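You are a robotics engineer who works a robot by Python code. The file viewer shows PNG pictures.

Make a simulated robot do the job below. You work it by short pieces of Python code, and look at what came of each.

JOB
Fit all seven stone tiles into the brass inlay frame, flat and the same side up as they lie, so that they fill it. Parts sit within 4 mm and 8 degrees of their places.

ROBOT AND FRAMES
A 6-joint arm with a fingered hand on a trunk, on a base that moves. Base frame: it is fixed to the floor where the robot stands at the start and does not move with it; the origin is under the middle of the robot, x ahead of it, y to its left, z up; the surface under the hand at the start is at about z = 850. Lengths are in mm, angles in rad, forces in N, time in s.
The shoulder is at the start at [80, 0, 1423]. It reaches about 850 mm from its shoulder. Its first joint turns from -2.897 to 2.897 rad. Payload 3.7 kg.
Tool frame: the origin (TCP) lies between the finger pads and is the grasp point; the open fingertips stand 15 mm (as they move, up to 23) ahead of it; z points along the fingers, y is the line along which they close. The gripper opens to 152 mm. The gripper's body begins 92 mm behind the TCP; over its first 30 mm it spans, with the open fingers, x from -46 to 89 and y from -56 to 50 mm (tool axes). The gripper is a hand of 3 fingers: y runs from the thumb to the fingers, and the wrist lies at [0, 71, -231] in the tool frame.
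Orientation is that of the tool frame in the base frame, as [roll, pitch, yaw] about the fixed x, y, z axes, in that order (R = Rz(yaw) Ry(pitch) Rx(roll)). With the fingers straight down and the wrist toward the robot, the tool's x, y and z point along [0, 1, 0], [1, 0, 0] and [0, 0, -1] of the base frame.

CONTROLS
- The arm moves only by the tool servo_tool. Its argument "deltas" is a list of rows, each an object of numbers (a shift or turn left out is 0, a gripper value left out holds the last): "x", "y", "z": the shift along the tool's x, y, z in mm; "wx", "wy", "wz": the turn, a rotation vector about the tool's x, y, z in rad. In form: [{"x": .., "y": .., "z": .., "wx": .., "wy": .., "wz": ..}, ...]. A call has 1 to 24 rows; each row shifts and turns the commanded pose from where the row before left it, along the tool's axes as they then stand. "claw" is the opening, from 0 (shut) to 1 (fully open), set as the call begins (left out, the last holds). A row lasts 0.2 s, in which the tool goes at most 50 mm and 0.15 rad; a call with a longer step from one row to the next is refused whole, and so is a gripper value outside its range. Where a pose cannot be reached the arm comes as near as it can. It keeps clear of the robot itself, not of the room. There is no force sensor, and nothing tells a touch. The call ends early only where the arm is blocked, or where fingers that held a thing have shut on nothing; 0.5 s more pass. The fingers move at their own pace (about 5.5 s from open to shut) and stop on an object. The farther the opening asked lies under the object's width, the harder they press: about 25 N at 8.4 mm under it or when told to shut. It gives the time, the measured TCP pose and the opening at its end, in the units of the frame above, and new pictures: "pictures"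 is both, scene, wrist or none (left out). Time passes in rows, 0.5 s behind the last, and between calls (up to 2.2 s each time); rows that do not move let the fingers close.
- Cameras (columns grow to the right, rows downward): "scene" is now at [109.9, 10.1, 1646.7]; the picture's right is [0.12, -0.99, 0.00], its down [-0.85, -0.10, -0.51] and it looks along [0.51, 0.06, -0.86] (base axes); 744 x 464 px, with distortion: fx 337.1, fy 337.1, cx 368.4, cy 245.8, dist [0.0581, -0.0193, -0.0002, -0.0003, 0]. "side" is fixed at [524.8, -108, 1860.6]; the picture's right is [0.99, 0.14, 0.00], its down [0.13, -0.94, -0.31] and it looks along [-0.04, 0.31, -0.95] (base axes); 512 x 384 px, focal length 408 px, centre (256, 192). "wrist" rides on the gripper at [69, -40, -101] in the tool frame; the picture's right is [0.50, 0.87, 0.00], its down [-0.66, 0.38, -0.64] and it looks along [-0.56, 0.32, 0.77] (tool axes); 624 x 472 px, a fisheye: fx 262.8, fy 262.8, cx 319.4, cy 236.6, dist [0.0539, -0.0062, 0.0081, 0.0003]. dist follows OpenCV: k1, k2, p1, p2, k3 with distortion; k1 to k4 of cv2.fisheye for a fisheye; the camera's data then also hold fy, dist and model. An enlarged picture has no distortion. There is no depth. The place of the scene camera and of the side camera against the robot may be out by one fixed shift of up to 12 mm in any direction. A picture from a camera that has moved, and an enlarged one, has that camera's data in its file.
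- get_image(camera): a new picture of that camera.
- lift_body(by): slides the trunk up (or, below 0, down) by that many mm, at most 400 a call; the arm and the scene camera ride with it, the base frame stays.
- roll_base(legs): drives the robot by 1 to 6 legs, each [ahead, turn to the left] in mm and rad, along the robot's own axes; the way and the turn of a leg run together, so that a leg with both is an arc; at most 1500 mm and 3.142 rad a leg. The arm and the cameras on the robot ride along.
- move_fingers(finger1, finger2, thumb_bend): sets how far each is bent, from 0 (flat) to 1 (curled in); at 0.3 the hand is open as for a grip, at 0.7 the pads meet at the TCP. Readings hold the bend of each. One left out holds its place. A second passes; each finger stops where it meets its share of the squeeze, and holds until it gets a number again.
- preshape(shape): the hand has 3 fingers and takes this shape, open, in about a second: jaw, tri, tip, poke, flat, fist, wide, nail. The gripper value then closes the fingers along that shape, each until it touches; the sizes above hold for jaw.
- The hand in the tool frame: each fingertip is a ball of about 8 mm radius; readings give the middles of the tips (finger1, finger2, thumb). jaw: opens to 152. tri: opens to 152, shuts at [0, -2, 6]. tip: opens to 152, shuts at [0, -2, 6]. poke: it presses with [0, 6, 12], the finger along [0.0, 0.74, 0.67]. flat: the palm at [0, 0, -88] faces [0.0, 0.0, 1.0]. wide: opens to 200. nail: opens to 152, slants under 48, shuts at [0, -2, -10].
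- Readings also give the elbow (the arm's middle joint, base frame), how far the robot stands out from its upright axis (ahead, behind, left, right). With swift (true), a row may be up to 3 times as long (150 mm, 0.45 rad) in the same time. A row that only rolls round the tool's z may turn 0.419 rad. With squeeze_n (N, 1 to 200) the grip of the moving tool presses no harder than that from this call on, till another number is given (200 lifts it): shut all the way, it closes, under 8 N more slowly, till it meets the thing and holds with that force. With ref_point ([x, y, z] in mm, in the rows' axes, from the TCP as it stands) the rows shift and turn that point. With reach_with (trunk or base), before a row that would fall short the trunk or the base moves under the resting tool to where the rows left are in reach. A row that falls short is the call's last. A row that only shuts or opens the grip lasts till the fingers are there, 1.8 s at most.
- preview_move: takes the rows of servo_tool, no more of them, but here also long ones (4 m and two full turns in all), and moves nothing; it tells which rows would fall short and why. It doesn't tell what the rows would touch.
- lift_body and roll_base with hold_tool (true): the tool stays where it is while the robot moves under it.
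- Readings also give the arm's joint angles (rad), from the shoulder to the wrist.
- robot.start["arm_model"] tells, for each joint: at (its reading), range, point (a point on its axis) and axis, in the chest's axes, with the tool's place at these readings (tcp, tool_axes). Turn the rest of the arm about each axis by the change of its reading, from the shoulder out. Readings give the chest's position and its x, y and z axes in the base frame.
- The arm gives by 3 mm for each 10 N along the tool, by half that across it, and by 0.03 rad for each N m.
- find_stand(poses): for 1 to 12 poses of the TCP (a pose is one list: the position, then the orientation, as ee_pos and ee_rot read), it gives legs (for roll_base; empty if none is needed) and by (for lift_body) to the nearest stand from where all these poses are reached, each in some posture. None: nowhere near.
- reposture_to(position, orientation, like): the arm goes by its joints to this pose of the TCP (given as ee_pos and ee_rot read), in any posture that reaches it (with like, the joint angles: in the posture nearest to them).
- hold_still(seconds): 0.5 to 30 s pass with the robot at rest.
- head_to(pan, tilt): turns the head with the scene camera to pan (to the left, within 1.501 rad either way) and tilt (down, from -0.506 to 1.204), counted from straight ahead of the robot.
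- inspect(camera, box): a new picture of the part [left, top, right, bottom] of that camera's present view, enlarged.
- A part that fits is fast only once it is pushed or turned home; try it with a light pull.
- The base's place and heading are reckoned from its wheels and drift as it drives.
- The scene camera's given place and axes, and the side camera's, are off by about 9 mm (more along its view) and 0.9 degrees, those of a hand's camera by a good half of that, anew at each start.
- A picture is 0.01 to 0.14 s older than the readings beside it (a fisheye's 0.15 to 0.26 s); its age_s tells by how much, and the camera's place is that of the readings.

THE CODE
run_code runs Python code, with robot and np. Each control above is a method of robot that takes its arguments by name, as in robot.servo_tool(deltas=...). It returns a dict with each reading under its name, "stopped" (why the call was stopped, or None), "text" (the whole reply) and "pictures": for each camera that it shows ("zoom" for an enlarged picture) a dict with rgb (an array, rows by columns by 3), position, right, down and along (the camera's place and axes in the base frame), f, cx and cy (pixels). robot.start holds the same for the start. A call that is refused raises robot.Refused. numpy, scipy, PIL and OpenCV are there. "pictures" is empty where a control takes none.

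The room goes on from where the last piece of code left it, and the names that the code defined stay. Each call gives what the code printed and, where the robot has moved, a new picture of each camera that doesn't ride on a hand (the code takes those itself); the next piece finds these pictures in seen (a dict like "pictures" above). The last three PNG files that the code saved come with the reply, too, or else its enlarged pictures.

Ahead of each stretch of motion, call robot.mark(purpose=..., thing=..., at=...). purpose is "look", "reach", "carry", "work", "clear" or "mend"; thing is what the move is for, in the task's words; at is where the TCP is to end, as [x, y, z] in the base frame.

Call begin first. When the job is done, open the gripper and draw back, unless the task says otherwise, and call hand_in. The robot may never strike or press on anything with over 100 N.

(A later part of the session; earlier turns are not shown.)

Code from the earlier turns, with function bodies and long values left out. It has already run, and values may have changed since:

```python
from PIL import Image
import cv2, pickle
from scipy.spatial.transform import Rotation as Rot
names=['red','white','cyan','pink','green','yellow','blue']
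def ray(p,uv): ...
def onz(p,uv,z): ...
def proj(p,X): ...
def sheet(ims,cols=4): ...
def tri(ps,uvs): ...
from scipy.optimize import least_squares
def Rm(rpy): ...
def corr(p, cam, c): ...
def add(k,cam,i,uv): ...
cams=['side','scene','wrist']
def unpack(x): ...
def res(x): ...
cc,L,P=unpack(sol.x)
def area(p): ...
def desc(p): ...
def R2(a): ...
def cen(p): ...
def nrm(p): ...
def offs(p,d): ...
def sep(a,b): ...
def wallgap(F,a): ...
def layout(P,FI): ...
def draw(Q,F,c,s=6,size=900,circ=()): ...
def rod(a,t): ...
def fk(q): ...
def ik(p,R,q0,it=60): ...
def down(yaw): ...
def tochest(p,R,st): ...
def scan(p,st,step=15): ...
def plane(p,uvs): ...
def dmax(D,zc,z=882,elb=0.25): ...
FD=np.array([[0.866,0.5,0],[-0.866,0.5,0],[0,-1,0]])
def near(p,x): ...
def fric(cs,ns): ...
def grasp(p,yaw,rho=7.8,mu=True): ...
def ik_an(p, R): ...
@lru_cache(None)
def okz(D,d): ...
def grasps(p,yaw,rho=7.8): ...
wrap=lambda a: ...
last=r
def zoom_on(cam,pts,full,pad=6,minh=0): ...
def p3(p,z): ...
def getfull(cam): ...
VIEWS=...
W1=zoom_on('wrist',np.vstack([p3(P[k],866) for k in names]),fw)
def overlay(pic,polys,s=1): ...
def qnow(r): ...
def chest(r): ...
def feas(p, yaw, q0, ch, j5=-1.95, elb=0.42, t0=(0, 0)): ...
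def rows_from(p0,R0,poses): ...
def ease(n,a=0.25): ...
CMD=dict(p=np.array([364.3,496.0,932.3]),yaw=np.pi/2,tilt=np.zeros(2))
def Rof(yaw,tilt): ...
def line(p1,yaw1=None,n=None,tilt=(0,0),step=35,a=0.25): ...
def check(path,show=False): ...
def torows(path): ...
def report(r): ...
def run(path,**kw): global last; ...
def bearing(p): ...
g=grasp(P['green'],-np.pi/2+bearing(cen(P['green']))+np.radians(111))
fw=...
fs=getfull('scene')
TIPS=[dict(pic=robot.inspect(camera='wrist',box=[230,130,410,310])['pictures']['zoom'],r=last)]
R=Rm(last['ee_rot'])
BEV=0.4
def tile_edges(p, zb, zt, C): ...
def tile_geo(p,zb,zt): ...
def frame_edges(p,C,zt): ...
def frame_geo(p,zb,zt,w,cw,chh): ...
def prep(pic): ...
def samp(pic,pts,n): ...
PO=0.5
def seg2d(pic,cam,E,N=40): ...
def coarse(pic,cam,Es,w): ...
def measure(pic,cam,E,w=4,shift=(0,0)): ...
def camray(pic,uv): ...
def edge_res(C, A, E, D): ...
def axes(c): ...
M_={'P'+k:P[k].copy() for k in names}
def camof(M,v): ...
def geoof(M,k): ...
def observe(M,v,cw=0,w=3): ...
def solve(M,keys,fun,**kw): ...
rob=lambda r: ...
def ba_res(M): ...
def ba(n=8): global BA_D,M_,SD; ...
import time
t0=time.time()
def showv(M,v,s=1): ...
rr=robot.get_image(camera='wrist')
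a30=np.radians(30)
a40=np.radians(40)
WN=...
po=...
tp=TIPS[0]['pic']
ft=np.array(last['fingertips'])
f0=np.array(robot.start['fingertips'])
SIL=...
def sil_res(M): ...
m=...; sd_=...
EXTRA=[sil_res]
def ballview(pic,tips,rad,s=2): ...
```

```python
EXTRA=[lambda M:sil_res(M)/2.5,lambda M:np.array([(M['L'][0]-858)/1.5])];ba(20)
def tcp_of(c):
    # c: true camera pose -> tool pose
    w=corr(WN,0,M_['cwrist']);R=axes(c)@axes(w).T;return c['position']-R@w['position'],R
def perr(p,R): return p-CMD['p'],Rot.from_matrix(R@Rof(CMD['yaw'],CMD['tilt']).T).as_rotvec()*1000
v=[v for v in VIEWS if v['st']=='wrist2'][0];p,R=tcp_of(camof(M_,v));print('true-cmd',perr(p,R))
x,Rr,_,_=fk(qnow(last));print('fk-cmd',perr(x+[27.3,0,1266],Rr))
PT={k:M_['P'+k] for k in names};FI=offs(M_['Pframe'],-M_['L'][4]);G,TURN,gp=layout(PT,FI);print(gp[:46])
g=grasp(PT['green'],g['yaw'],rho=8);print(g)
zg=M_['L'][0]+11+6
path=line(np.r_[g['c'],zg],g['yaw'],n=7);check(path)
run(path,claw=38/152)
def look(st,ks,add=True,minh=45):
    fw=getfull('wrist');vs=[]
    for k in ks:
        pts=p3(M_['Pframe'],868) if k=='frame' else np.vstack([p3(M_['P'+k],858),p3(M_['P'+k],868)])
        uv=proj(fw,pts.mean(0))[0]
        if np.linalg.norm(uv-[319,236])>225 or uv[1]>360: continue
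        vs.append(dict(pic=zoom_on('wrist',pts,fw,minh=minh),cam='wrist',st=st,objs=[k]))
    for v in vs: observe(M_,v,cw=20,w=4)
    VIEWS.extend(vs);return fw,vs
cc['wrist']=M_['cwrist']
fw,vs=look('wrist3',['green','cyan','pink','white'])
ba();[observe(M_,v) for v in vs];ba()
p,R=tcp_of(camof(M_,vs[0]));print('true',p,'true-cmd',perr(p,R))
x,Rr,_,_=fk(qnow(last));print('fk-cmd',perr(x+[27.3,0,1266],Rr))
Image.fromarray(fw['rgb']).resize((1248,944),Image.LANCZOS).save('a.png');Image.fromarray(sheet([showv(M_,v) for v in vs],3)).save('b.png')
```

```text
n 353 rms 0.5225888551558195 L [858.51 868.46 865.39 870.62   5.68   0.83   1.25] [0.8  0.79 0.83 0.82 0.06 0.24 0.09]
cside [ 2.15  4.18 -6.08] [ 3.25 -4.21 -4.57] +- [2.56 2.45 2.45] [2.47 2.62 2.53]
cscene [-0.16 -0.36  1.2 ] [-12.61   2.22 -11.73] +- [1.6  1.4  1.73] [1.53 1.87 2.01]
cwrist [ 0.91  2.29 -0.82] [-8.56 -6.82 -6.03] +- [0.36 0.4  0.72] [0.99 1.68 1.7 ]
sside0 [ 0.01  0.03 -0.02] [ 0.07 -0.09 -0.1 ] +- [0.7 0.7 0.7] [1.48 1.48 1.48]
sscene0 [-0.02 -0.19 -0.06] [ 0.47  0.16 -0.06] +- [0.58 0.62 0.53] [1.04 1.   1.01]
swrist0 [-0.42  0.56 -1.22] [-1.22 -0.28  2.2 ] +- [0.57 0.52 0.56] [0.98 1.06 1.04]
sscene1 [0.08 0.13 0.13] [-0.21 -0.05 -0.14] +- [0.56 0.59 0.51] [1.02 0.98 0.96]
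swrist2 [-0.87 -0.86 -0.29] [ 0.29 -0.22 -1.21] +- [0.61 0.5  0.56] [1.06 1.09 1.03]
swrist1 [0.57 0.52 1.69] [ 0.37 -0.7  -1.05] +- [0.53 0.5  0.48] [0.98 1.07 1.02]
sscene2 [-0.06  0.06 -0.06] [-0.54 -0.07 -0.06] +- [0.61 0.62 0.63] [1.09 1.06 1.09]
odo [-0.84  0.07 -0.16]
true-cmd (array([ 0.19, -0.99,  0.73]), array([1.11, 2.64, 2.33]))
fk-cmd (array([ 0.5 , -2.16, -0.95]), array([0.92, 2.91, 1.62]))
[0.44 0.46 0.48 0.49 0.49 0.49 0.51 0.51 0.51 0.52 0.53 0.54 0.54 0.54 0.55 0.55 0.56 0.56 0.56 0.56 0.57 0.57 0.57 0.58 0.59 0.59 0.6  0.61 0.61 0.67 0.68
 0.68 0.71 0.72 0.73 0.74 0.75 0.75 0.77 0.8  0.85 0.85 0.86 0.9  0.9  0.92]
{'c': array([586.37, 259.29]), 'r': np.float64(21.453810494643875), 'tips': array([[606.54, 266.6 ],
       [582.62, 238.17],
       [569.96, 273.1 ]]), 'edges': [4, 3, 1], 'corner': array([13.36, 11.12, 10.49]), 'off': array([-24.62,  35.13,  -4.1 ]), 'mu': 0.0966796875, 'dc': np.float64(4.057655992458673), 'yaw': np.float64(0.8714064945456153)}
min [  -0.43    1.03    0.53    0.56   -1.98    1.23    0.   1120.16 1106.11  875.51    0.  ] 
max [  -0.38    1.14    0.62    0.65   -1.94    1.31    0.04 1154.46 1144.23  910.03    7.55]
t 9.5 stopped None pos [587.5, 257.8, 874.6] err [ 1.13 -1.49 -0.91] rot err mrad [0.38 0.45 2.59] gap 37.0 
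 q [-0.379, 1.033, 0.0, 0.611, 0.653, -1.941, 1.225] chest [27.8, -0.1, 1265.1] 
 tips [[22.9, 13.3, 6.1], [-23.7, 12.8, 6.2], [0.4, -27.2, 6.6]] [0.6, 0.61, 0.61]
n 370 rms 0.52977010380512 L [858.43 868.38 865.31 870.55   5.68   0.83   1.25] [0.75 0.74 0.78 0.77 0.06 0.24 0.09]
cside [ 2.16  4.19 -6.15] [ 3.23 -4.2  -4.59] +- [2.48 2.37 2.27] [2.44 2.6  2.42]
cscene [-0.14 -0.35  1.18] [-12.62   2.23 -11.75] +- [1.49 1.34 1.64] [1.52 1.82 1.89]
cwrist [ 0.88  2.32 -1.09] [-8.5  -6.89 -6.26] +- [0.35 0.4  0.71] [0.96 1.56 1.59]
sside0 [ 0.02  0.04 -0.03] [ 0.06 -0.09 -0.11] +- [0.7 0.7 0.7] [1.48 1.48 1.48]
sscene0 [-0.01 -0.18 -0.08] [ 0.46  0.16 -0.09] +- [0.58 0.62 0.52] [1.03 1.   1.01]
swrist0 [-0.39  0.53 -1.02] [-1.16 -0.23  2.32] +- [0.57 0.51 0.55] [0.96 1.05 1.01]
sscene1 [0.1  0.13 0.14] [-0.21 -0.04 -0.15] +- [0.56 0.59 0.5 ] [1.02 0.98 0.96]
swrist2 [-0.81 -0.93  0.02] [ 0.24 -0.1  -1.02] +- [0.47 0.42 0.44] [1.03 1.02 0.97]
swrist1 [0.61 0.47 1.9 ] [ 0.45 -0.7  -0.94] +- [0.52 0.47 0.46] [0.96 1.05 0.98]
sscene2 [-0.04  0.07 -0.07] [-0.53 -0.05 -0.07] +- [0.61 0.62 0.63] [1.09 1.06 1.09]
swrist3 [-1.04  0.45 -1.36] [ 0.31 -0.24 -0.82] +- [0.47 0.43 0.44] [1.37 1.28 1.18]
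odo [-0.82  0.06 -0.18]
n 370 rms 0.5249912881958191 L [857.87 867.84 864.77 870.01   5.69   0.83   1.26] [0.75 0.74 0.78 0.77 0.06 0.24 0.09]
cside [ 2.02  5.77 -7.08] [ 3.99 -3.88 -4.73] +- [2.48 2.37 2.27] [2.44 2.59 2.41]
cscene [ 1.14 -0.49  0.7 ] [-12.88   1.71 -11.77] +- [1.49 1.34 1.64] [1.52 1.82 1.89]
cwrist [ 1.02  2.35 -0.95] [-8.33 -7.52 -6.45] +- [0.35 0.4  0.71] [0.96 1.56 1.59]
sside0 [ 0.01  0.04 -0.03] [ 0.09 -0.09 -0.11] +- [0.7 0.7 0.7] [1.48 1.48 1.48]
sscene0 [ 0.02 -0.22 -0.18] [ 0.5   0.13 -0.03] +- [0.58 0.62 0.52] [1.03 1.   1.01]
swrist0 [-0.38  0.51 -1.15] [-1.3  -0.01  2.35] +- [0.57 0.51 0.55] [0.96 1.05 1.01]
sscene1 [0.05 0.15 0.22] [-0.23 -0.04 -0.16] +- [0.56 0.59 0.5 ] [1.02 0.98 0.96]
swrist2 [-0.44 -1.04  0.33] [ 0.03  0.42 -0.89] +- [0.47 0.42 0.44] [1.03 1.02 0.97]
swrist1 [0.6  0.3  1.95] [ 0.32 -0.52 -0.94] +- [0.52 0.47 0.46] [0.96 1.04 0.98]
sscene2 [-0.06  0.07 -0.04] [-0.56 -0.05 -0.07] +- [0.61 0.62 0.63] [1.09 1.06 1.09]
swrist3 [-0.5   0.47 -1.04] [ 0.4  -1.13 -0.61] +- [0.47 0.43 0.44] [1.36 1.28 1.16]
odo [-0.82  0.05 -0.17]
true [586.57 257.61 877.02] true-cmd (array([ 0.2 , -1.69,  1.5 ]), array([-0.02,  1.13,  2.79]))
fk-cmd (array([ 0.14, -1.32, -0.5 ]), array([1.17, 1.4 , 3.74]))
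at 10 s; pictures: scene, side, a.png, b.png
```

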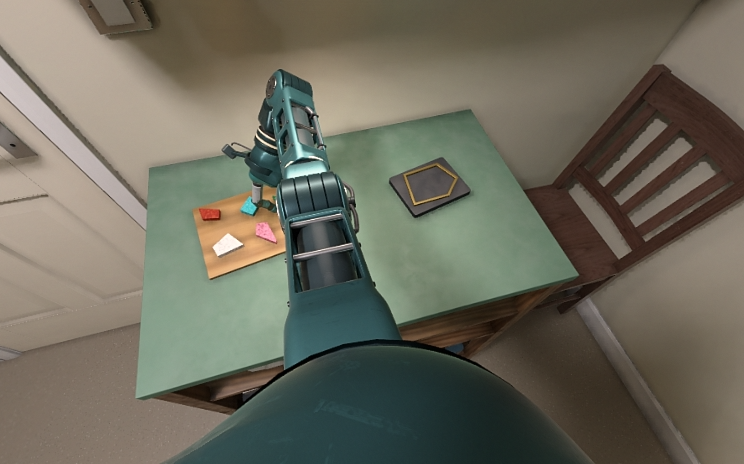

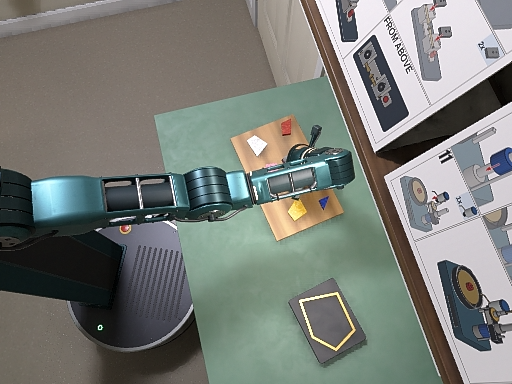

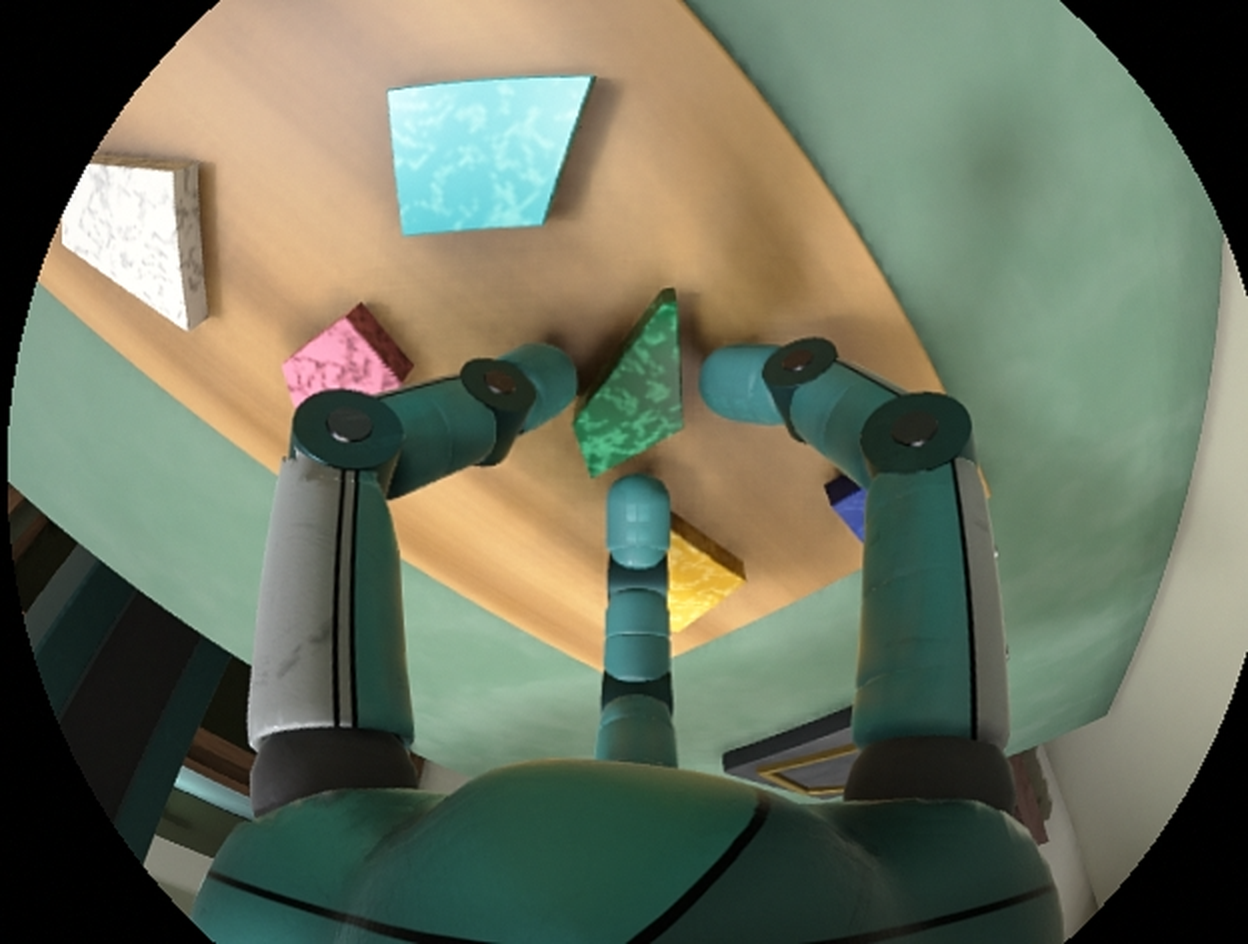

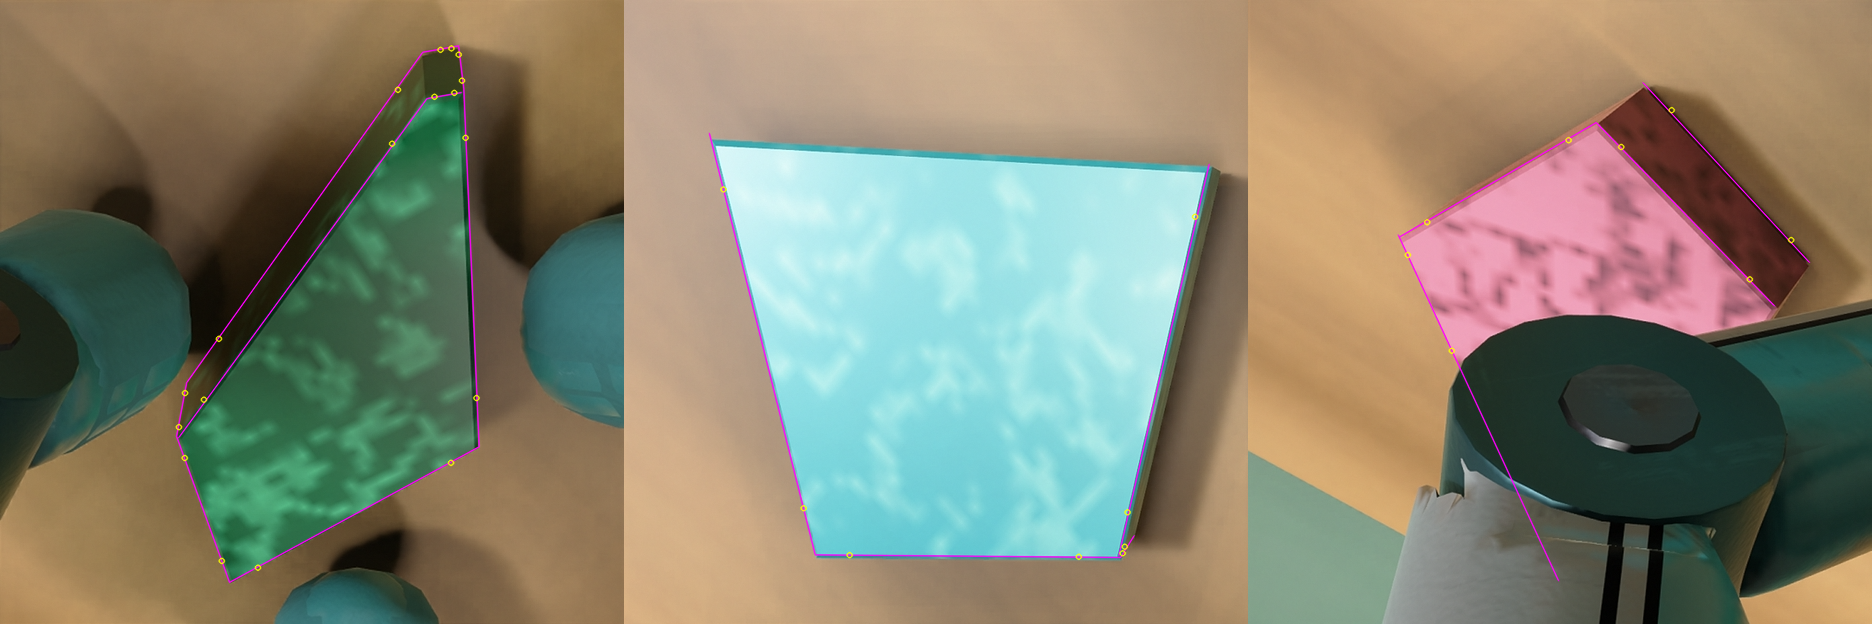

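```python
R=Rm(last['ee_rot']);print(R.T@(fw['position']-last['ee_pos']))
Rc=axes(fw)@axes(WN).T;print('camera reading - cmd',perr(fw['position']-Rc@WN['position'],Rc))
for v in vs: print({a:b for a,b in v['pic'].items() if a in('f','cx','cy','position')})
def vres(M,v):
    c=camof(M,v);n=len(v['obs'])
    r=edge_res(np.tile(c['position'],(n,1)),np.tile(axes(c),(n,1,1)),np.array([geoof(M,k)[a][i] for k,a,i,_,_ in v['obs']]),np.array([camray(v['pic'],o[4]) for o in v['obs']]))
    print(v['st'],' '.join('%s.%s%d(%.2f,%.2f)'%(o[0],o[1],o[2],*x) for o,x in zip(v['obs'],r)))
for v in vs: observe(M_,v,cw=12,w=6)
ba(20)
for v in VIEWS:
    if v['st'] in('wrist2','wrist3'): vres(M_,v)
p,R=tcp_of(camof(M_,vs[0]));print('true',p,'true-cmd',perr(p,R))
Image.fromarray(sheet([showv(M_,v) for v in vs],3)).save('b.png')
```

```text
[  68.21  -39.93 -102.38]
camera reading - cmd (array([ 0.68, -2.06,  0.54]), array([-0.71, -0.03,  3.06]))
{'position': array([600.8, 335.6, 976.9]), 'f': 1403.5, 'cx': 356.9, 'cy': 567.4}
{'position': array([600.8, 335.6, 976.9]), 'f': 973.4, 'cx': 688.2, 'cy': 1056.6}
{'position': array([600.8, 335.6, 976.9]), 'f': 1199.0, 'cx': 1108.7, 'cy': 529.6}
n 372 rms 0.5289548019448121 L [857.77 867.74 864.65 869.89   5.69   0.83   1.26] [0.75 0.74 0.78 0.77 0.06 0.24 0.09]
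cside [ 2.04  5.42 -7.47] [ 3.56 -3.96 -4.53] +- [2.46 2.33 2.24] [2.41 2.58 2.41]
cscene [ 1.02 -0.18  0.49] [-12.63   2.04 -11.6 ] +- [1.48 1.34 1.62] [1.52 1.79 1.89]
cwrist [ 0.98  2.35 -0.99] [-8.28 -7.31 -6.01] +- [0.35 0.4  0.71] [0.96 1.55 1.58]
sside0 [ 0.01  0.03 -0.03] [ 0.08 -0.09 -0.1 ] +- [0.7 0.7 0.7] [1.48 1.48 1.48]
sscene0 [-0.   -0.22 -0.19] [ 0.53  0.14 -0.03] +- [0.58 0.62 0.52] [1.03 1.   1.01]
swrist0 [-0.42  0.51 -1.1 ] [-1.3  -0.07  2.16] +- [0.57 0.5  0.55] [0.96 1.05 1.  ]
sscene1 [0.06 0.15 0.24] [-0.24 -0.05 -0.15] +- [0.56 0.59 0.5 ] [1.02 0.98 0.96]
swrist2 [-0.38 -1.02  0.46] [ 0.07  0.15 -1.17] +- [0.47 0.42 0.44] [1.03 1.02 0.96]
swrist1 [0.55 0.25 2.  ] [ 0.34 -0.58 -1.16] +- [0.52 0.47 0.46] [0.96 1.04 0.97]
sscene2 [-0.06  0.08 -0.04] [-0.57 -0.04 -0.08] +- [0.61 0.62 0.63] [1.09 1.06 1.09]
swrist3 [-0.51  0.45 -1.32] [ 0.37 -0.77  0.15] +- [0.47 0.43 0.44] [1.36 1.28 1.13]
odo [-0.88  0.04 -0.14]
wrist2 white.low0(0.07,0.05) white.vert0(-0.09,-0.07) white.low1(0.09,0.13) white.mid2(0.18,0.19) white.bot2(-0.12,-0.16) white.vert2(-0.03,0.01) white.mid3(0.18,0.12) white.bot3(0.78,0.58)
wrist2 cyan.low0(0.02,-0.01) cyan.vert0(-0.03,-0.01) cyan.low1(0.02,-0.01) cyan.mid2(-0.15,-0.19) cyan.vert2(0.08,-0.03) cyan.mid3(-0.26,-0.24)
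wrist2 pink.mid0(0.19,0.21) pink.bot0(-0.08,-0.04) pink.low1(-0.03,0.04) pink.vert1(-0.02,-0.02) pink.low3(0.02,0.01) pink.mid4(0.17,0.20) pink.bot4(0.27,0.34) pink.vert4(0.02,0.02)
wrist2 green.mid0(0.18,0.13) green.bot0(-0.09,-0.12) green.vert0(0.02,0.01) green.mid1(-0.31,-0.25) green.bot1(-0.11,-0.02) green.low2(-0.01,0.02) green.vert2(0.01,-0.01) green.low3(0.01,0.04) green.low4(-0.03,-0.01)
wrist2 yellow.mid0(0.23,0.21) yellow.bot0(0.01,-0.02) yellow.low2(0.01,0.04) yellow.mid3(0.19,0.21) yellow.bot3(-0.13,-0.15) yellow.vert3(0.06,0.06)
wrist2 frame.otop0(-0.01,0.02) frame.obot0(-0.24,-0.19) frame.itop0(-0.08,-0.06) frame.otop1(0.03,-0.01) frame.ich1(-0.01,0.02) frame.ibot1(0.00,-0.03) frame.otop2(-0.16,-0.14) frame.ich2(-0.04,-0.01) frame.ibot2(-0.01,-0.01) frame.ich3(0.04,-0.02) frame.ibot3(0.01,0.32)
wrist3 green.mid0(0.21,0.15) green.bot0(0.05,-0.04) green.vert0(0.03,0.02) green.mid1(0.21,0.24) green.bot1(-0.09,-0.02) green.low2(-0.03,0.00) green.vert2(-0.00,-0.02) green.low3(0.02,0.03) green.low4(-0.02,0.01)
wrist3 cyan.low0(-0.15,0.07) cyan.low1(0.05,0.01) cyan.mid2(-0.21,-0.26) cyan.vert2(0.30,0.18) cyan.low3(-0.00,-0.03)
wrist3 pink.mid0(0.15,0.16) pink.low1(0.10,0.10) pink.vert1(-0.02,-0.09) pink.mid4(0.09,0.11) pink.bot4(0.22,0.29)
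true [586.64 257.79 877.22] true-cmd (array([ 0.27, -1.5 ,  1.71]), array([-0.18,  0.39,  2.44]))
at 10 s; pictures: b.png
```

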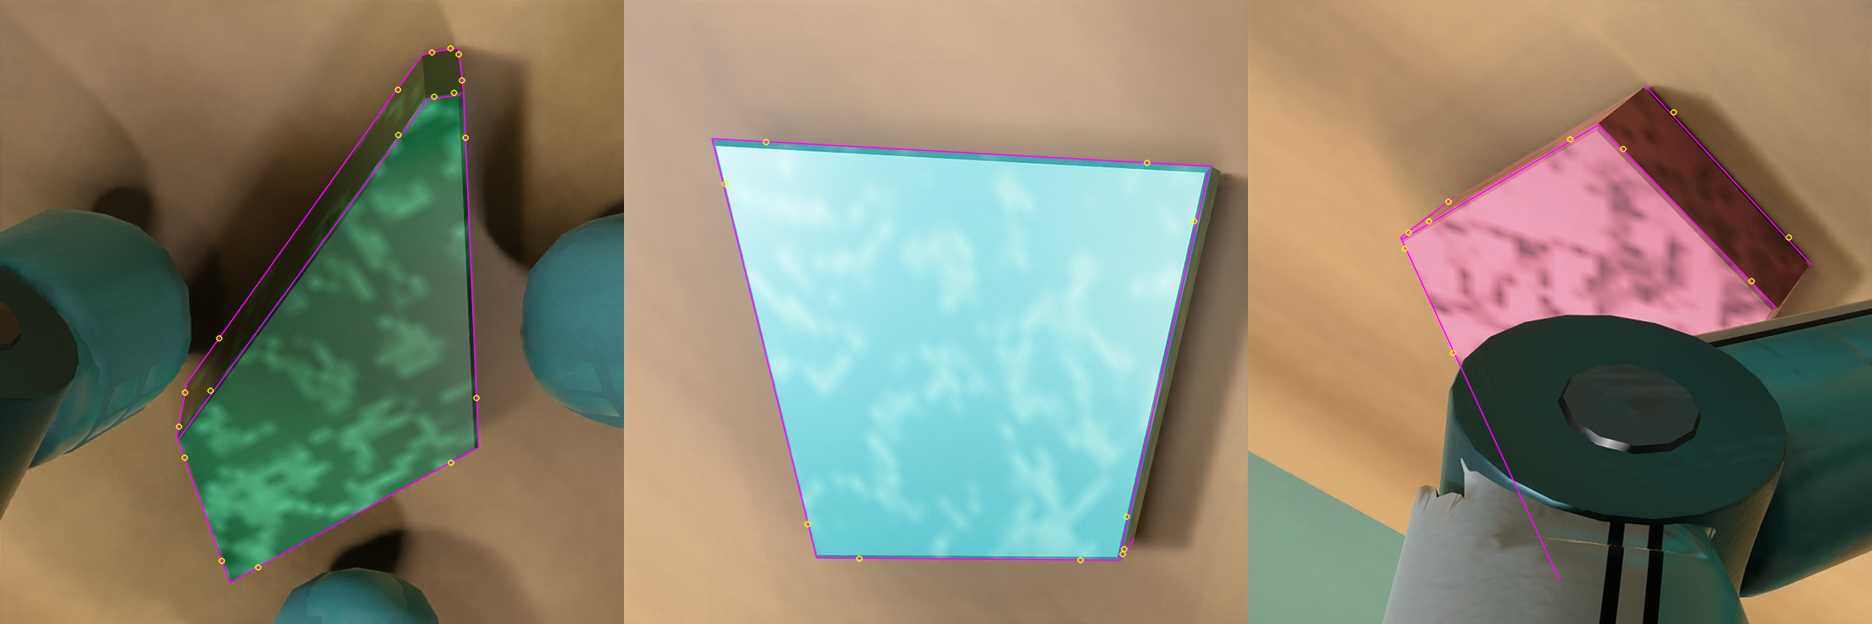

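```python
PT={k:M_['P'+k].copy() for k in names};g=grasp(PT['green'],g['yaw'],rho=8)
tgt=np.r_[g['c'],M_['L'][0]+11.8+6.2];d=tgt-p;print(d)
path=line(CMD['p']+d,n=1);path+=path[-1:]*6
r=run(path,claw=0,squeeze_n=6);print(r['text'])
Image.fromarray(robot.inspect(camera='wrist',box=[230,120,410,300])['pictures']['zoom']['rgb']).resize((1248,1248),Image.LANCZOS).save('a.png')
```

```text
[ 0.17  0.87 -1.45]
t 11.2 stopped None pos [587.5, 260.3, 874.2] err [0.96 0.14 0.14] rot err mrad [1.79 0.58 2.59] gap 23.7 
 q [-0.38, 1.037, 0.0, 0.599, 0.651, -1.93, 1.22] chest [27.8, -0.3, 1265.1] 
 tips [[16.1, 9.8, 5.4], [-15.9, 9.2, 5.0], [0.8, -19.9, 6.1]] [0.64, 0.65, 0.64]
t: 11.2
ee_pos: [587.5, 260.3, 874.2]
ee_rot: [-3.14, -0.001, 0.874]
finger_gap: 23.7
shape: jaw
bend: [0.64, 0.65, 0.64]
fingertips: [[16.1, 9.8, 5.4], [-15.9, 9.2, 5.0], [0.8, -19.9, 6.1]]
joint angles: [-0.38, 1.037, 0.0, 0.599, 0.651, -1.93, 1.22]
elbow: [396.5, 114.3, 1124.0]
joints allow a turn about the tool's z of: [1.745, -0.175]
trunk travel left (down, up): [-626.0, 214.0]
robot x, y, heading: [28.2, 2.7, 0.005]
stands out: [673.0, 268.0, 368.0, 304.0]
chest position: [27.8, -0.3, 1265.1]
chest axes: [[1.0, -0.0004, 0.0], [0.0004, 1.0, 0.0], [0.0, 0.0, 1.0]]
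head pan, tilt: [0.122, 1.03]
at 11 s; pictures: scene, side, a.png
```

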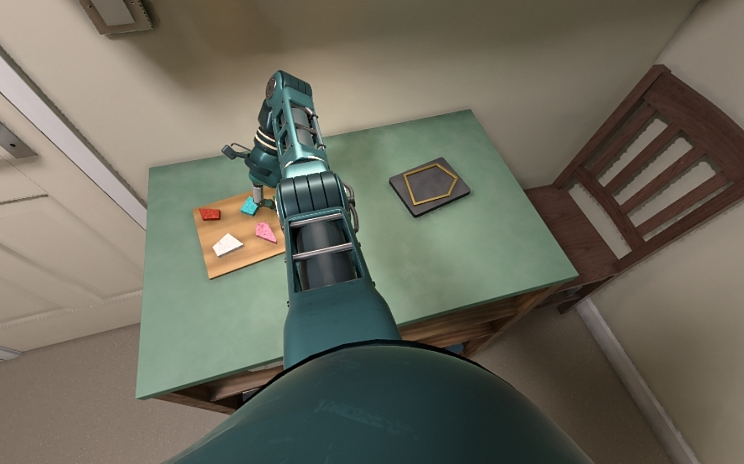

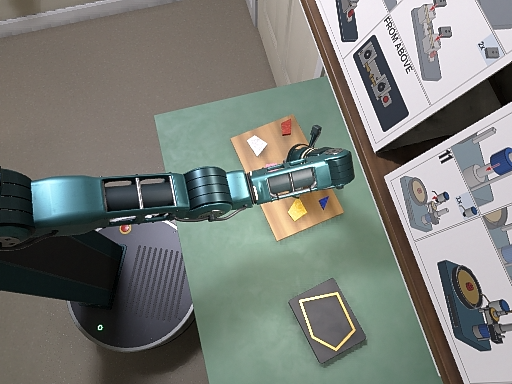

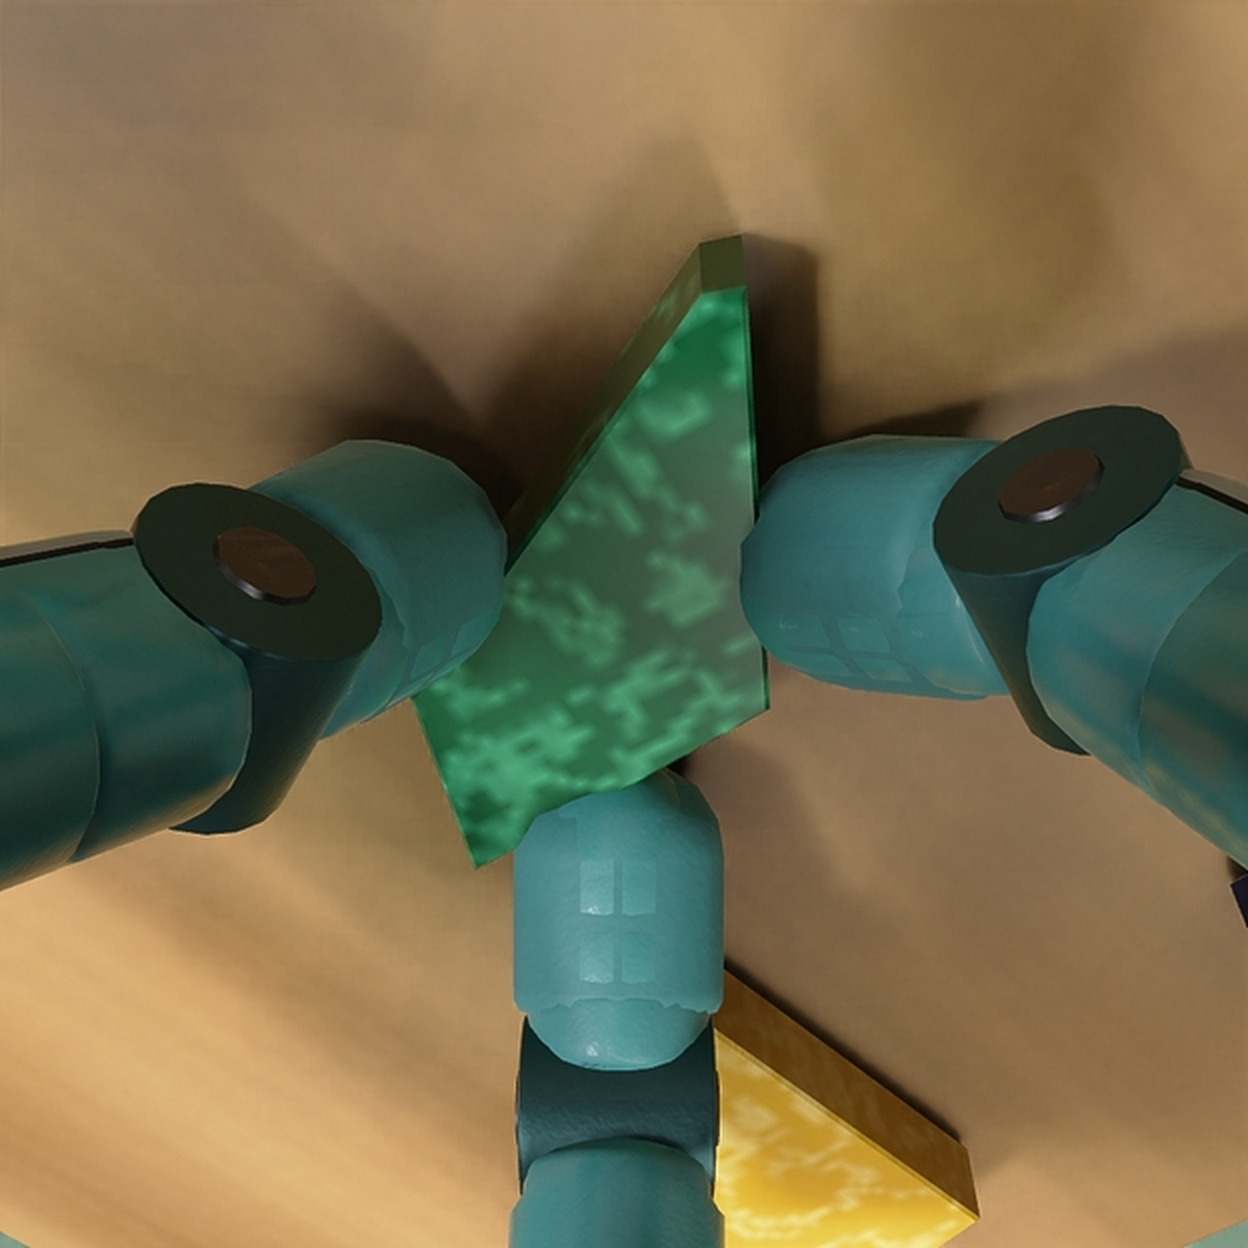

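```python
wc=lambda pic:corr({**pic,**WN},0,M_['cwrist'])
for nm,i,uv in[('f1 distal',0,(797,360)),('f1 mid',0,(916,428)),('f1 base',0,(930,745)),('th distal',2,(497,381)),('th mid',2,(350,425))]:
    c=wc(fw);d=ray(c,np.array(uv)/2)[0];n=np.cross(FD[i],[0,0,1]);n*=np.sign(n@c['position']);X=c['position']+d*((9 if 'base' not in nm else 0)-n@c['position'])/(n@d);print(nm,X@FD[i],X[2])
def fmask(pic,tips):
    c=wc(pic);H,W=pic['rgb'].shape[:2];uv=np.stack(np.meshgrid(np.arange(0,W,4)+2,np.arange(0,H,4)+2),-1);D=ray(c,uv.reshape(-1,2));m=np.zeros(len(D),bool)
    for i,t in enumerate(np.array(tips)):
        r=t@FD[i];j1=t+FD[i]*(7 if i<2 else 1)+[0,0,-19];j2=FD[i]*(22+0.68*r)+[0,0,-40];j3=FD[i]*36+[0,0,-90]
        for a,b,r0,r1 in((t,j1,10,12),(j1,j2,13,14),(j2,j3,14,14)):
            for s in np.linspace(0,1,8):
                X=a+(b-a)*s-c['position'];m|=(np.linalg.norm(np.cross(D,X),axis=1)<r0+(r1-r0)*s)&(D@X>0)
    pic['mask']=cv2.resize(m.reshape(uv.shape[:2]).astype(np.uint8),(W,H),interpolation=cv2.INTER_NEAREST)>0
def freeze():
    global PT,SHP,FI,G,TURN,ZB,ZF,GEO
    PT={k:M_['P'+k].copy() for k in names};SHP={k:PT[k]-cen(PT[k]) for k in names};FI=offs(M_['Pframe'],-M_['L'][4]);G,TURN,gp=layout(PT,FI)
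    ZB=M_['L'][1]-10;ZF=M_['L'][3]-5;GEO={k:tile_geo(SHP[k],0,10) for k in names};GEO['frame']=geoof(M_,'frame');print('gaps',gp[[0,20,44]],ZB,ZF)
freeze()
POSE={k:np.r_[cen(PT[k]),ZB,0,0,0] for k in names};POSE['frame']=np.zeros(6) # x,y,z, tilt x, tilt y, yaw
def RP(x): return Rot.from_rotvec([x[3],x[4],0]).as_matrix()@Rm([0,0,x[5]])
def Wd(x,X): return X@RP(x).T+x[:3]
def hidden(C,X,poses,skip):
    # is X hidden from C by a tile or by the rim?
    h=np.zeros(len(X),bool)
    for k,x in poses.items():
        if k=='frame':
            bodies=[(np.array([M_['Pframe'][i],M_['Pframe'][(i+1)%5],FI[(i+1)%5],FI[i]]),ZF,ZF+4.6) for i in range(5)] if skip!='frame' else []
        else: bodies=[(SHP[k],0,10)] if k!=skip else []
        c=(C-x[:3])@RP(x);Y=(X-x[:3])@RP(x)
        for p,z0,z1 in bodies:
            N=np.vstack([p3(nrm(p),0),[0,0,1],[0,0,-1]]);H=np.r_[(nrm(p)*p).sum(1),z1,-z0]+0.05
            a=Y@N.T-H;b=(c-Y)@N.T;t=-a/np.where(np.abs(b)<1e-9,1e-9,b)
            h|=np.maximum(np.where(b<0,t,-9).max(1),0)<np.minimum(np.where(b>0,t,9).min(1),1)
    return h
def shots(ks,poses,minh=45):
    fw=getfull('wrist');out=[]
    for k in ks:
        pts=p3(M_['Pframe'],ZF+3) if k=='frame' else Wd(poses[k],np.vstack([p3(SHP[k],0),p3(SHP[k],10)]))
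        uv=proj(fw,pts.mean(0))[0]
        if np.linalg.norm(uv-[319,236])>235 or uv[1]>370: continue
        try: pic=zoom_on('wrist',pts,fw,pad=8,minh=minh)
        except robot.Refused as e: print(k,e);continue
        fmask(pic,last['fingertips']);out.append(dict(pic=pic,k=k))
    return fw,out
def cam_at(pic,t):
    R=Rof(t[5],t[3:5]);c=wc(pic);c['position']=t[:3]+R@c['position']
    for k in('right','down','along'): c[k]=R@c[k]
    return c
def t_of(p,R,yaw0):
    w=Rot.from_matrix(R@down(yaw0).T).as_rotvec();y=yaw0+w[2]
    for _ in range(3): w=Rot.from_matrix(R@down(y).T).as_rotvec();y+=w[2]
    return np.r_[p,w[:2],y]
def treading(fw):
    Rc=axes(fw)@axes(WN).T;U,_,Vt=np.linalg.svd(Rc);Rc=U@Vt
    return t_of(fw['position']-Rc@WN['position'],Rc,CMD['yaw'])
def fit(fw,sh_,poses,free,toff=np.zeros(6),cw=22):
    # free: name -> prior sigmas (6)
    t0=treading(fw)+toff;X={'t':t0.copy(),**{k:poses[k].copy() for k in poses}}
    for it,(c_,w_) in enumerate([(cw,5),(8,4),(0,3)]):
        O=[]
        for s in sh_:
            k=s['k'];cam=cam_at(s['pic'],X['t']);C=(cam['position']-X[k][:3])@RP(X[k]);s['obs']=[]
            es=frame_edges(M_['Pframe'],C,ZF+5) if k=='frame' else tile_edges(SHP[k],0,10,C);Es=[]
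            for a,i,sg in es:
                E=Wd(X[k],GEO[k][a][i]);Y=np.linspace(E[0],E[1],30);v=~hidden(cam['position'],Y,{j:X[j] for j in poses},k)
                runs=np.split(np.arange(30),np.where(np.diff(v))[0]+1);runs=[r for r in runs if v[r[0]]]
                if runs:
                    r=max(runs,key=len)
                    if len(r)>=5: Es.append((a,i,sg,Y[r[[0,-1]]]))
            sf=coarse(s['pic'],cam,[e[3] for e in Es],c_) if c_ else (0,0)
            for a,i,sg,E in Es:
                m=measure(s['pic'],cam,E,w_,sf)
                if m:
                    mmpx=np.linalg.norm(E.mean(0)-cam['position'])/s['pic']['f'];o=(k,a,i,np.hypot(sg,0.4*mmpx)/m[1]**0.7,m[0]);s['obs'].append(o);O.append(o+(camray(s['pic'],m[0]),))
        D=np.array([o[5] for o in O]);Sg=np.array([o[3] for o in O]);E0=np.array([GEO[o[0]][o[1]][o[2]] for o in O]);ks=np.array([o[0] for o in O])
        def raw(X):
            cam=cam_at(fw,X['t']);E=E0.copy()
            for k in set(ks): E[ks==k]=Wd(X[k],E0[ks==k])
            return edge_res(np.tile(cam['position'],(len(O),1)),np.tile(axes(cam),(len(O),1,1)),E,D)
        f=lambda X:np.concatenate([rob(raw(X)/Sg[:,None]/(3 if it==0 else 1)).ravel(),(X['t']-t0)/[2,2,2,.002,.002,.003]]+[(X[k]-poses[k])/free[k] for k in free])
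        X,sd_,s_=solve(X,['t']+list(free),f,n=30)
    rr=raw(X);print('edges',len(O),'rms',np.sqrt(np.mean((rr/Sg[:,None])**2)).round(2),'bad',[(o[0],o[1],o[2],r.round(2).tolist()) for o,r in zip(O,rr) if np.abs(r).max()>2.5*o[3]])
    sc6=np.array([1,1,1,57.3,57.3,57.3])
    print('tool',X['t']*sc6,'+-',sd_['t']*sc6,'\n  -cmd',(X['t']-np.r_[CMD['p'],CMD['tilt'],CMD['yaw']])*sc6,'-read',(X['t']-treading(fw))*sc6)
    for k in free: print(k,X[k]*sc6,'+-',sd_[k]*sc6,'moved',(X[k]-poses[k])*sc6)
    return X
def showfit(sh_,X):
    ims=[]
    for s in sh_:
        cam=cam_at(s['pic'],X['t']);im=s['pic']['rgb'].copy()
        for k,a,i,sg,uv in s['obs']:
            e=proj(cam,Wd(X[k],GEO[k][a][i]))-0.5;cv2.line(im,*[tuple(int(x) for x in np.round(q*16)) for q in e],(255,0,255),1,cv2.LINE_AA,4)
            for q in uv-0.5: cv2.circle(im,tuple(int(x) for x in np.round(q*16)),40,(255,255,0),1,cv2.LINE_AA,4)
        ims.append(im)
    return sheet(ims,min(3,len(ims)))
def tipinfo(X,k,tips=None):
    Wt=np.array(last['fingertips'] if tips is None else tips)@Rof(X['t'][5],X['t'][3:5]).T+X['t'][:3];Y=(Wt-X[k][:3])@RP(X[k])
    for y in Y:
        n=near(SHP[k],y[:2]);print('  tip: edge',n[2],'rho %.2f corner %.1f h %.2f  to top edge %.2f'%(n[0],n[3],y[2],np.hypot(n[0],max(0,y[2]-10))))
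    return Y
fw,sh_=shots(['green','cyan','pink','yellow'],POSE)
X=fit(fw,sh_,POSE,{'green':np.array([2,2,.3,.02,.02,.05])});tipinfo(X,'green')
Image.fromarray(showfit(sh_,X)).save('a.png')
```

```text
f1 distal 42.529912614456535 -9.584453611619693
f1 mid 55.025853731132656 -41.62717351948855
f1 base 40.60915547109051 -84.32606345862698
th distal 37.56544803705692 -14.61120558846413
th mid 56.3322939241388 -42.47011612622743
gaps [0.44 0.56 0.9 ] 857.7391238314818 864.8947267572341
edges 17 rms 0.43 bad []
tool [587.12 258.54 874.78   0.08  -0.1   50.04] +- [0.15 0.06 0.25 0.11 0.1  0.07] 
  -cmd [ 0.58 -1.62  0.72  0.08 -0.1   0.11] -read [ 0.42 -0.29 -0.1   0.02  0.01 -0.04]
green [586.59 261.81 857.81  -0.97  -0.34   0.82] +- [0.33 0.28 0.29 0.79 0.84 0.52] moved [ 0.78 -0.8   0.07 -0.97 -0.34  0.82]
  tip: edge 4 rho 5.39 corner 12.1 h 11.55  to top edge 5.61
  tip: edge 3 rho 4.71 corner 12.6 h 11.59  to top edge 4.97
  tip: edge 1 rho 7.14 corner 11.6 h 11.12  to top edge 7.22
at 11 s; pictures: a.png
```

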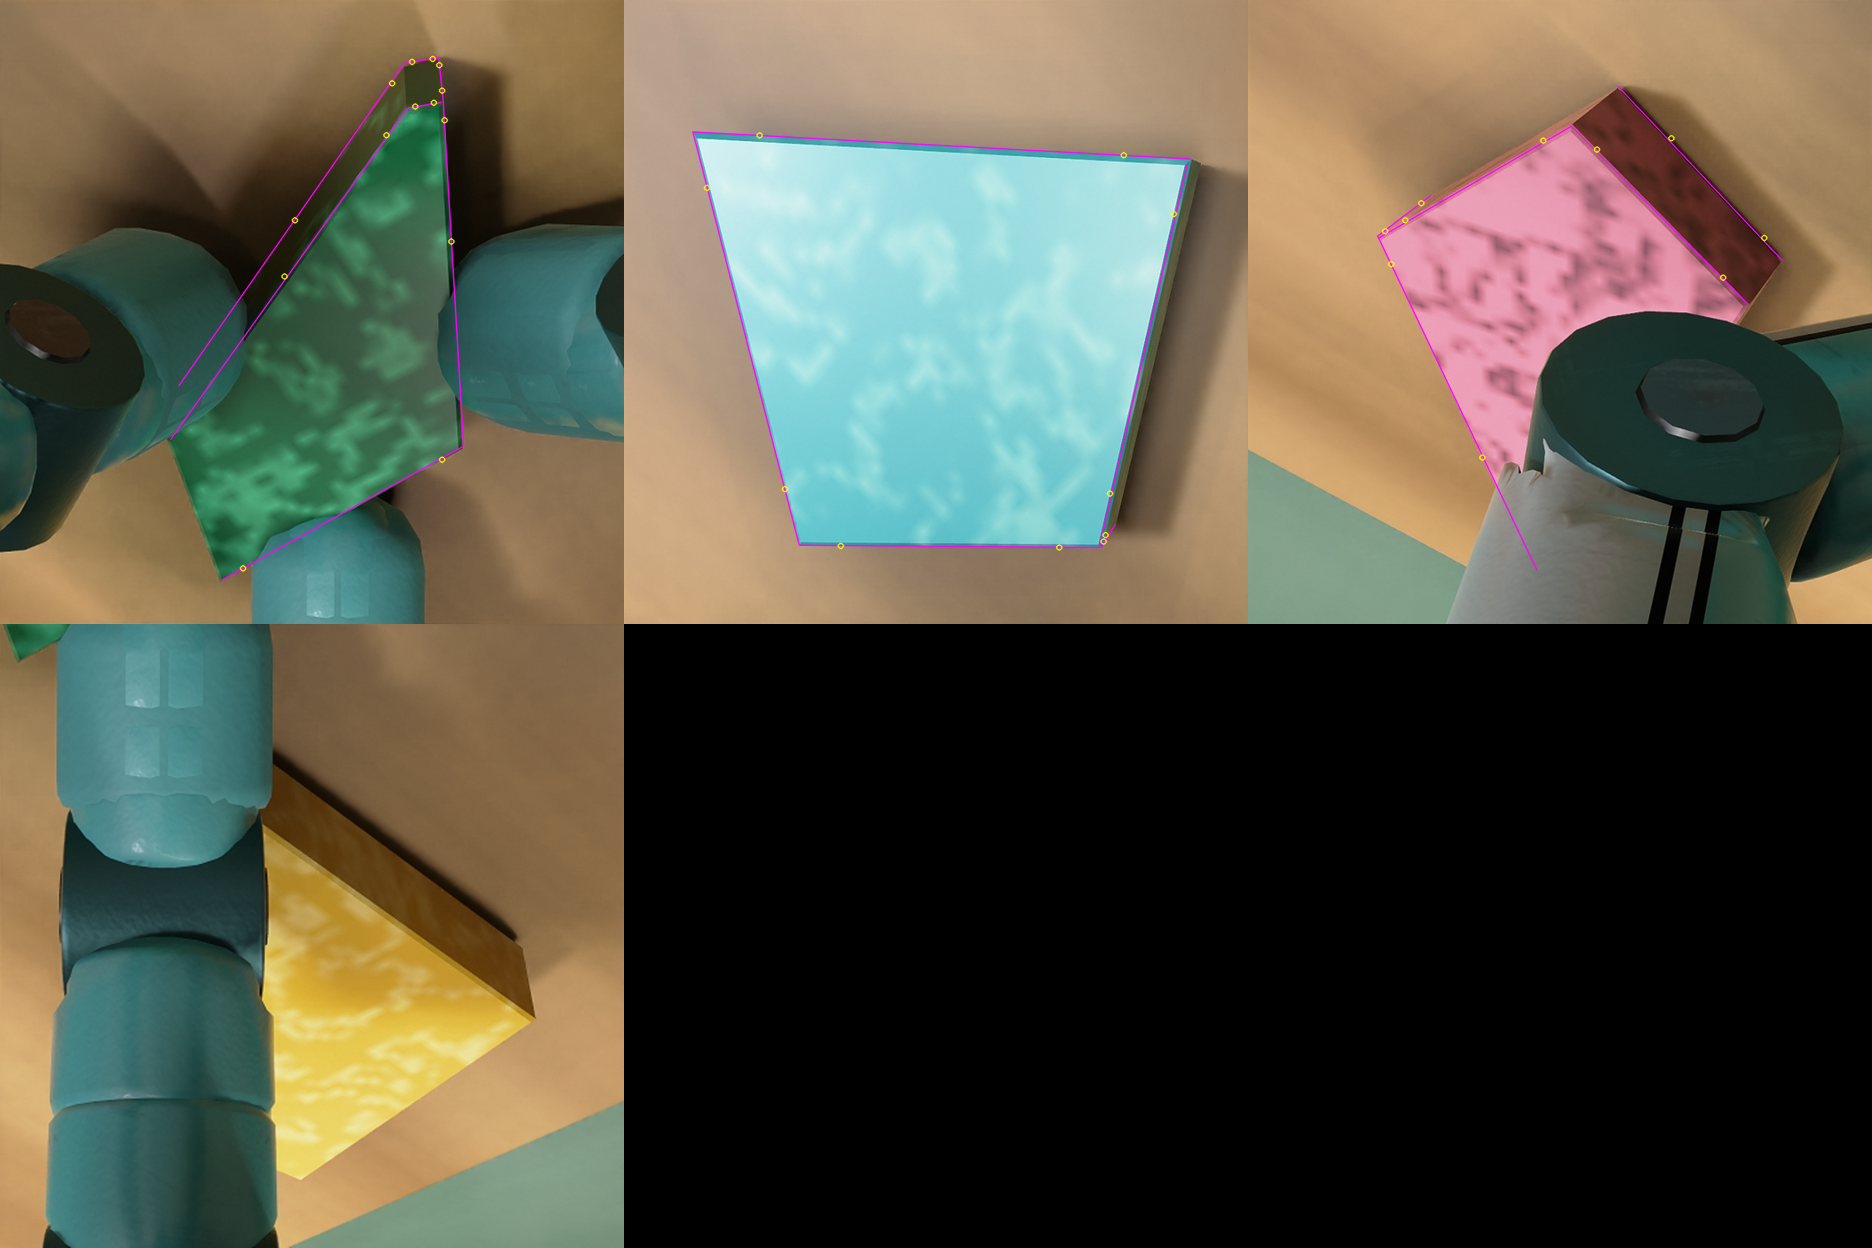

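```python
def fmask(pic,tips):
    c=wc(pic);H,W=pic['rgb'].shape[:2];uv=np.stack(np.meshgrid(np.arange(0,W,4)+2,np.arange(0,H,4)+2),-1);D=ray(c,uv.reshape(-1,2));m=np.zeros(len(D),bool)
    for i,t in enumerate(np.array(tips)):
        r=t@FD[i];j1=t+(FD[i]*15.5+[0,0,-15.7] if i<2 else FD[i]*10.4+[0,0,-21]);j2=FD[i]*(55.5+0.4*(r-26.5))+[0,0,-42];j3=FD[i]*40+[0,0,-86]
        for a,b,r0,r1 in((t,j1,9.5,11),(j1,j2,11,12),(j2,j3,12,12)):
            for s in np.linspace(0,1,8):
                X=a+(b-a)*s-c['position'];m|=(np.linalg.norm(np.cross(D,X),axis=1)<r0+(r1-r0)*s)&(D@X>0)
    pic['mask']=cv2.resize(m.reshape(uv.shape[:2]).astype(np.uint8),(W,H),interpolation=cv2.INTER_NEAREST)>0
def Rt(t): return Rof(t[5],t[3:5])
def inhand(X,k): R=Rt(X['t']);return R.T@(X[k][:3]-X['t'][:3]),R.T@RP(X[k])
def x_of(p,R):
    y=np.arctan2(R[1,0],R[0,0])
    for _ in range(4): w=Rot.from_matrix(R@Rm([0,0,y]).T).as_rotvec();y+=w[2]
    return np.r_[p,w[:2],y]
def heldpose(t,H): R=Rt(t);return x_of(t[:3]+R@H[0],R@H[1])
def tcmd(): return np.r_[CMD['p'],CMD['tilt'],CMD['yaw']]
HELD=inhand(X,'green');print(HELD[0])
def lookheld(k,others,sig=(1,1,1,.03,.03,.03),free={},toff=np.zeros(6),cw=22):
    global HELD,X,fw,sh_
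    fw=getfull('wrist');ps=dict(POSE);ps[k]=heldpose(treading(fw)+toff,HELD)
    fw,sh_=shots([k]+others,ps);X=fit(fw,sh_,ps,{k:np.array(sig)*[3,3,3,1,1,1],**free},toff=toff,cw=cw);H=inhand(X,k)
    print('in hand',H[0],'change',H[0]-HELD[0],np.degrees(Rot.from_matrix(H[1]@HELD[1].T).as_rotvec()));HELD=H;tipinfo(X,k)
    Image.fromarray(showfit(sh_,X)).save('a.png')
robot.mark(purpose='carry',thing='green stone tile',at=[*map(float,cen(G['green'])),883])
p1=CMD['p']+[0,0,26];q,w,e,_=feas(p1,CMD['yaw'],qnow(last),chest(last),j5=-1.985,elb=0.45);print(q,w,e)
path=line(p1,n=5);path=[(p,y,w*max(0,(i-1)/3)) for i,(p,y,t) in enumerate(path)];check(path)
run(path);lookheld('green',['cyan','pink','yellow'])
```

```text
[ 2.12 -2.51 16.97]
[-0.38  1.09  0.59  0.67 -1.98  1.27] [-0.01  0.03] 0.0229877509185993
min [  -0.38    1.03    0.59    0.65   -1.99    1.24    0.   1120.46 1107.39  876.8     0.  ] 
max [  -0.38    1.09    0.65    0.67   -1.94    1.27    0.04 1137.05 1129.47  900.06    1.78]
t 12.7 stopped None pos [588.8, 259.4, 899.2] err [ 2.26 -0.76 -0.86] rot err mrad [-0.57  3.66  3.32] gap 23.1 
 q [-0.38, 1.098, 0.0, 0.557, 0.663, -1.974, 1.255] chest [28.0, -0.2, 1265.2] 
 tips [[16.1, 9.8, 5.4], [-15.7, 9.3, 5.8], [0.8, -19.9, 6.1]] [0.64, 0.65, 0.64]
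edges 19 rms 0.4 bad []
tool [587.12 258.06 897.66  -0.69   1.88  49.99] +- [0.12 0.09 0.31 0.11 0.11 0.06] 
  -cmd [ 0.58 -2.11 -2.4  -0.06  0.21  0.06] -read [-1.62 -1.25 -1.99  0.    0.03 -0.06]
green [585.95 261.02 880.81  -1.98   0.88   0.66] +- [0.21 0.44 0.65 0.77 0.81 0.21] moved [-1.67 -1.33 -1.86 -0.23 -0.72 -0.2 ]
in hand [ 2.03 -2.5  16.84] change [-0.09  0.01 -0.13] [-0.73  0.31  0.14]
  tip: edge 4 rho 5.58 corner 12.2 h 11.18  to top edge 5.70
  tip: edge 3 rho 4.78 corner 13.0 h 10.60  to top edge 4.82
  tip: edge 1 rho 7.01 corner 11.7 h 11.21  to top edge 7.12
at 13 s; pictures: scene, side, a.png
```

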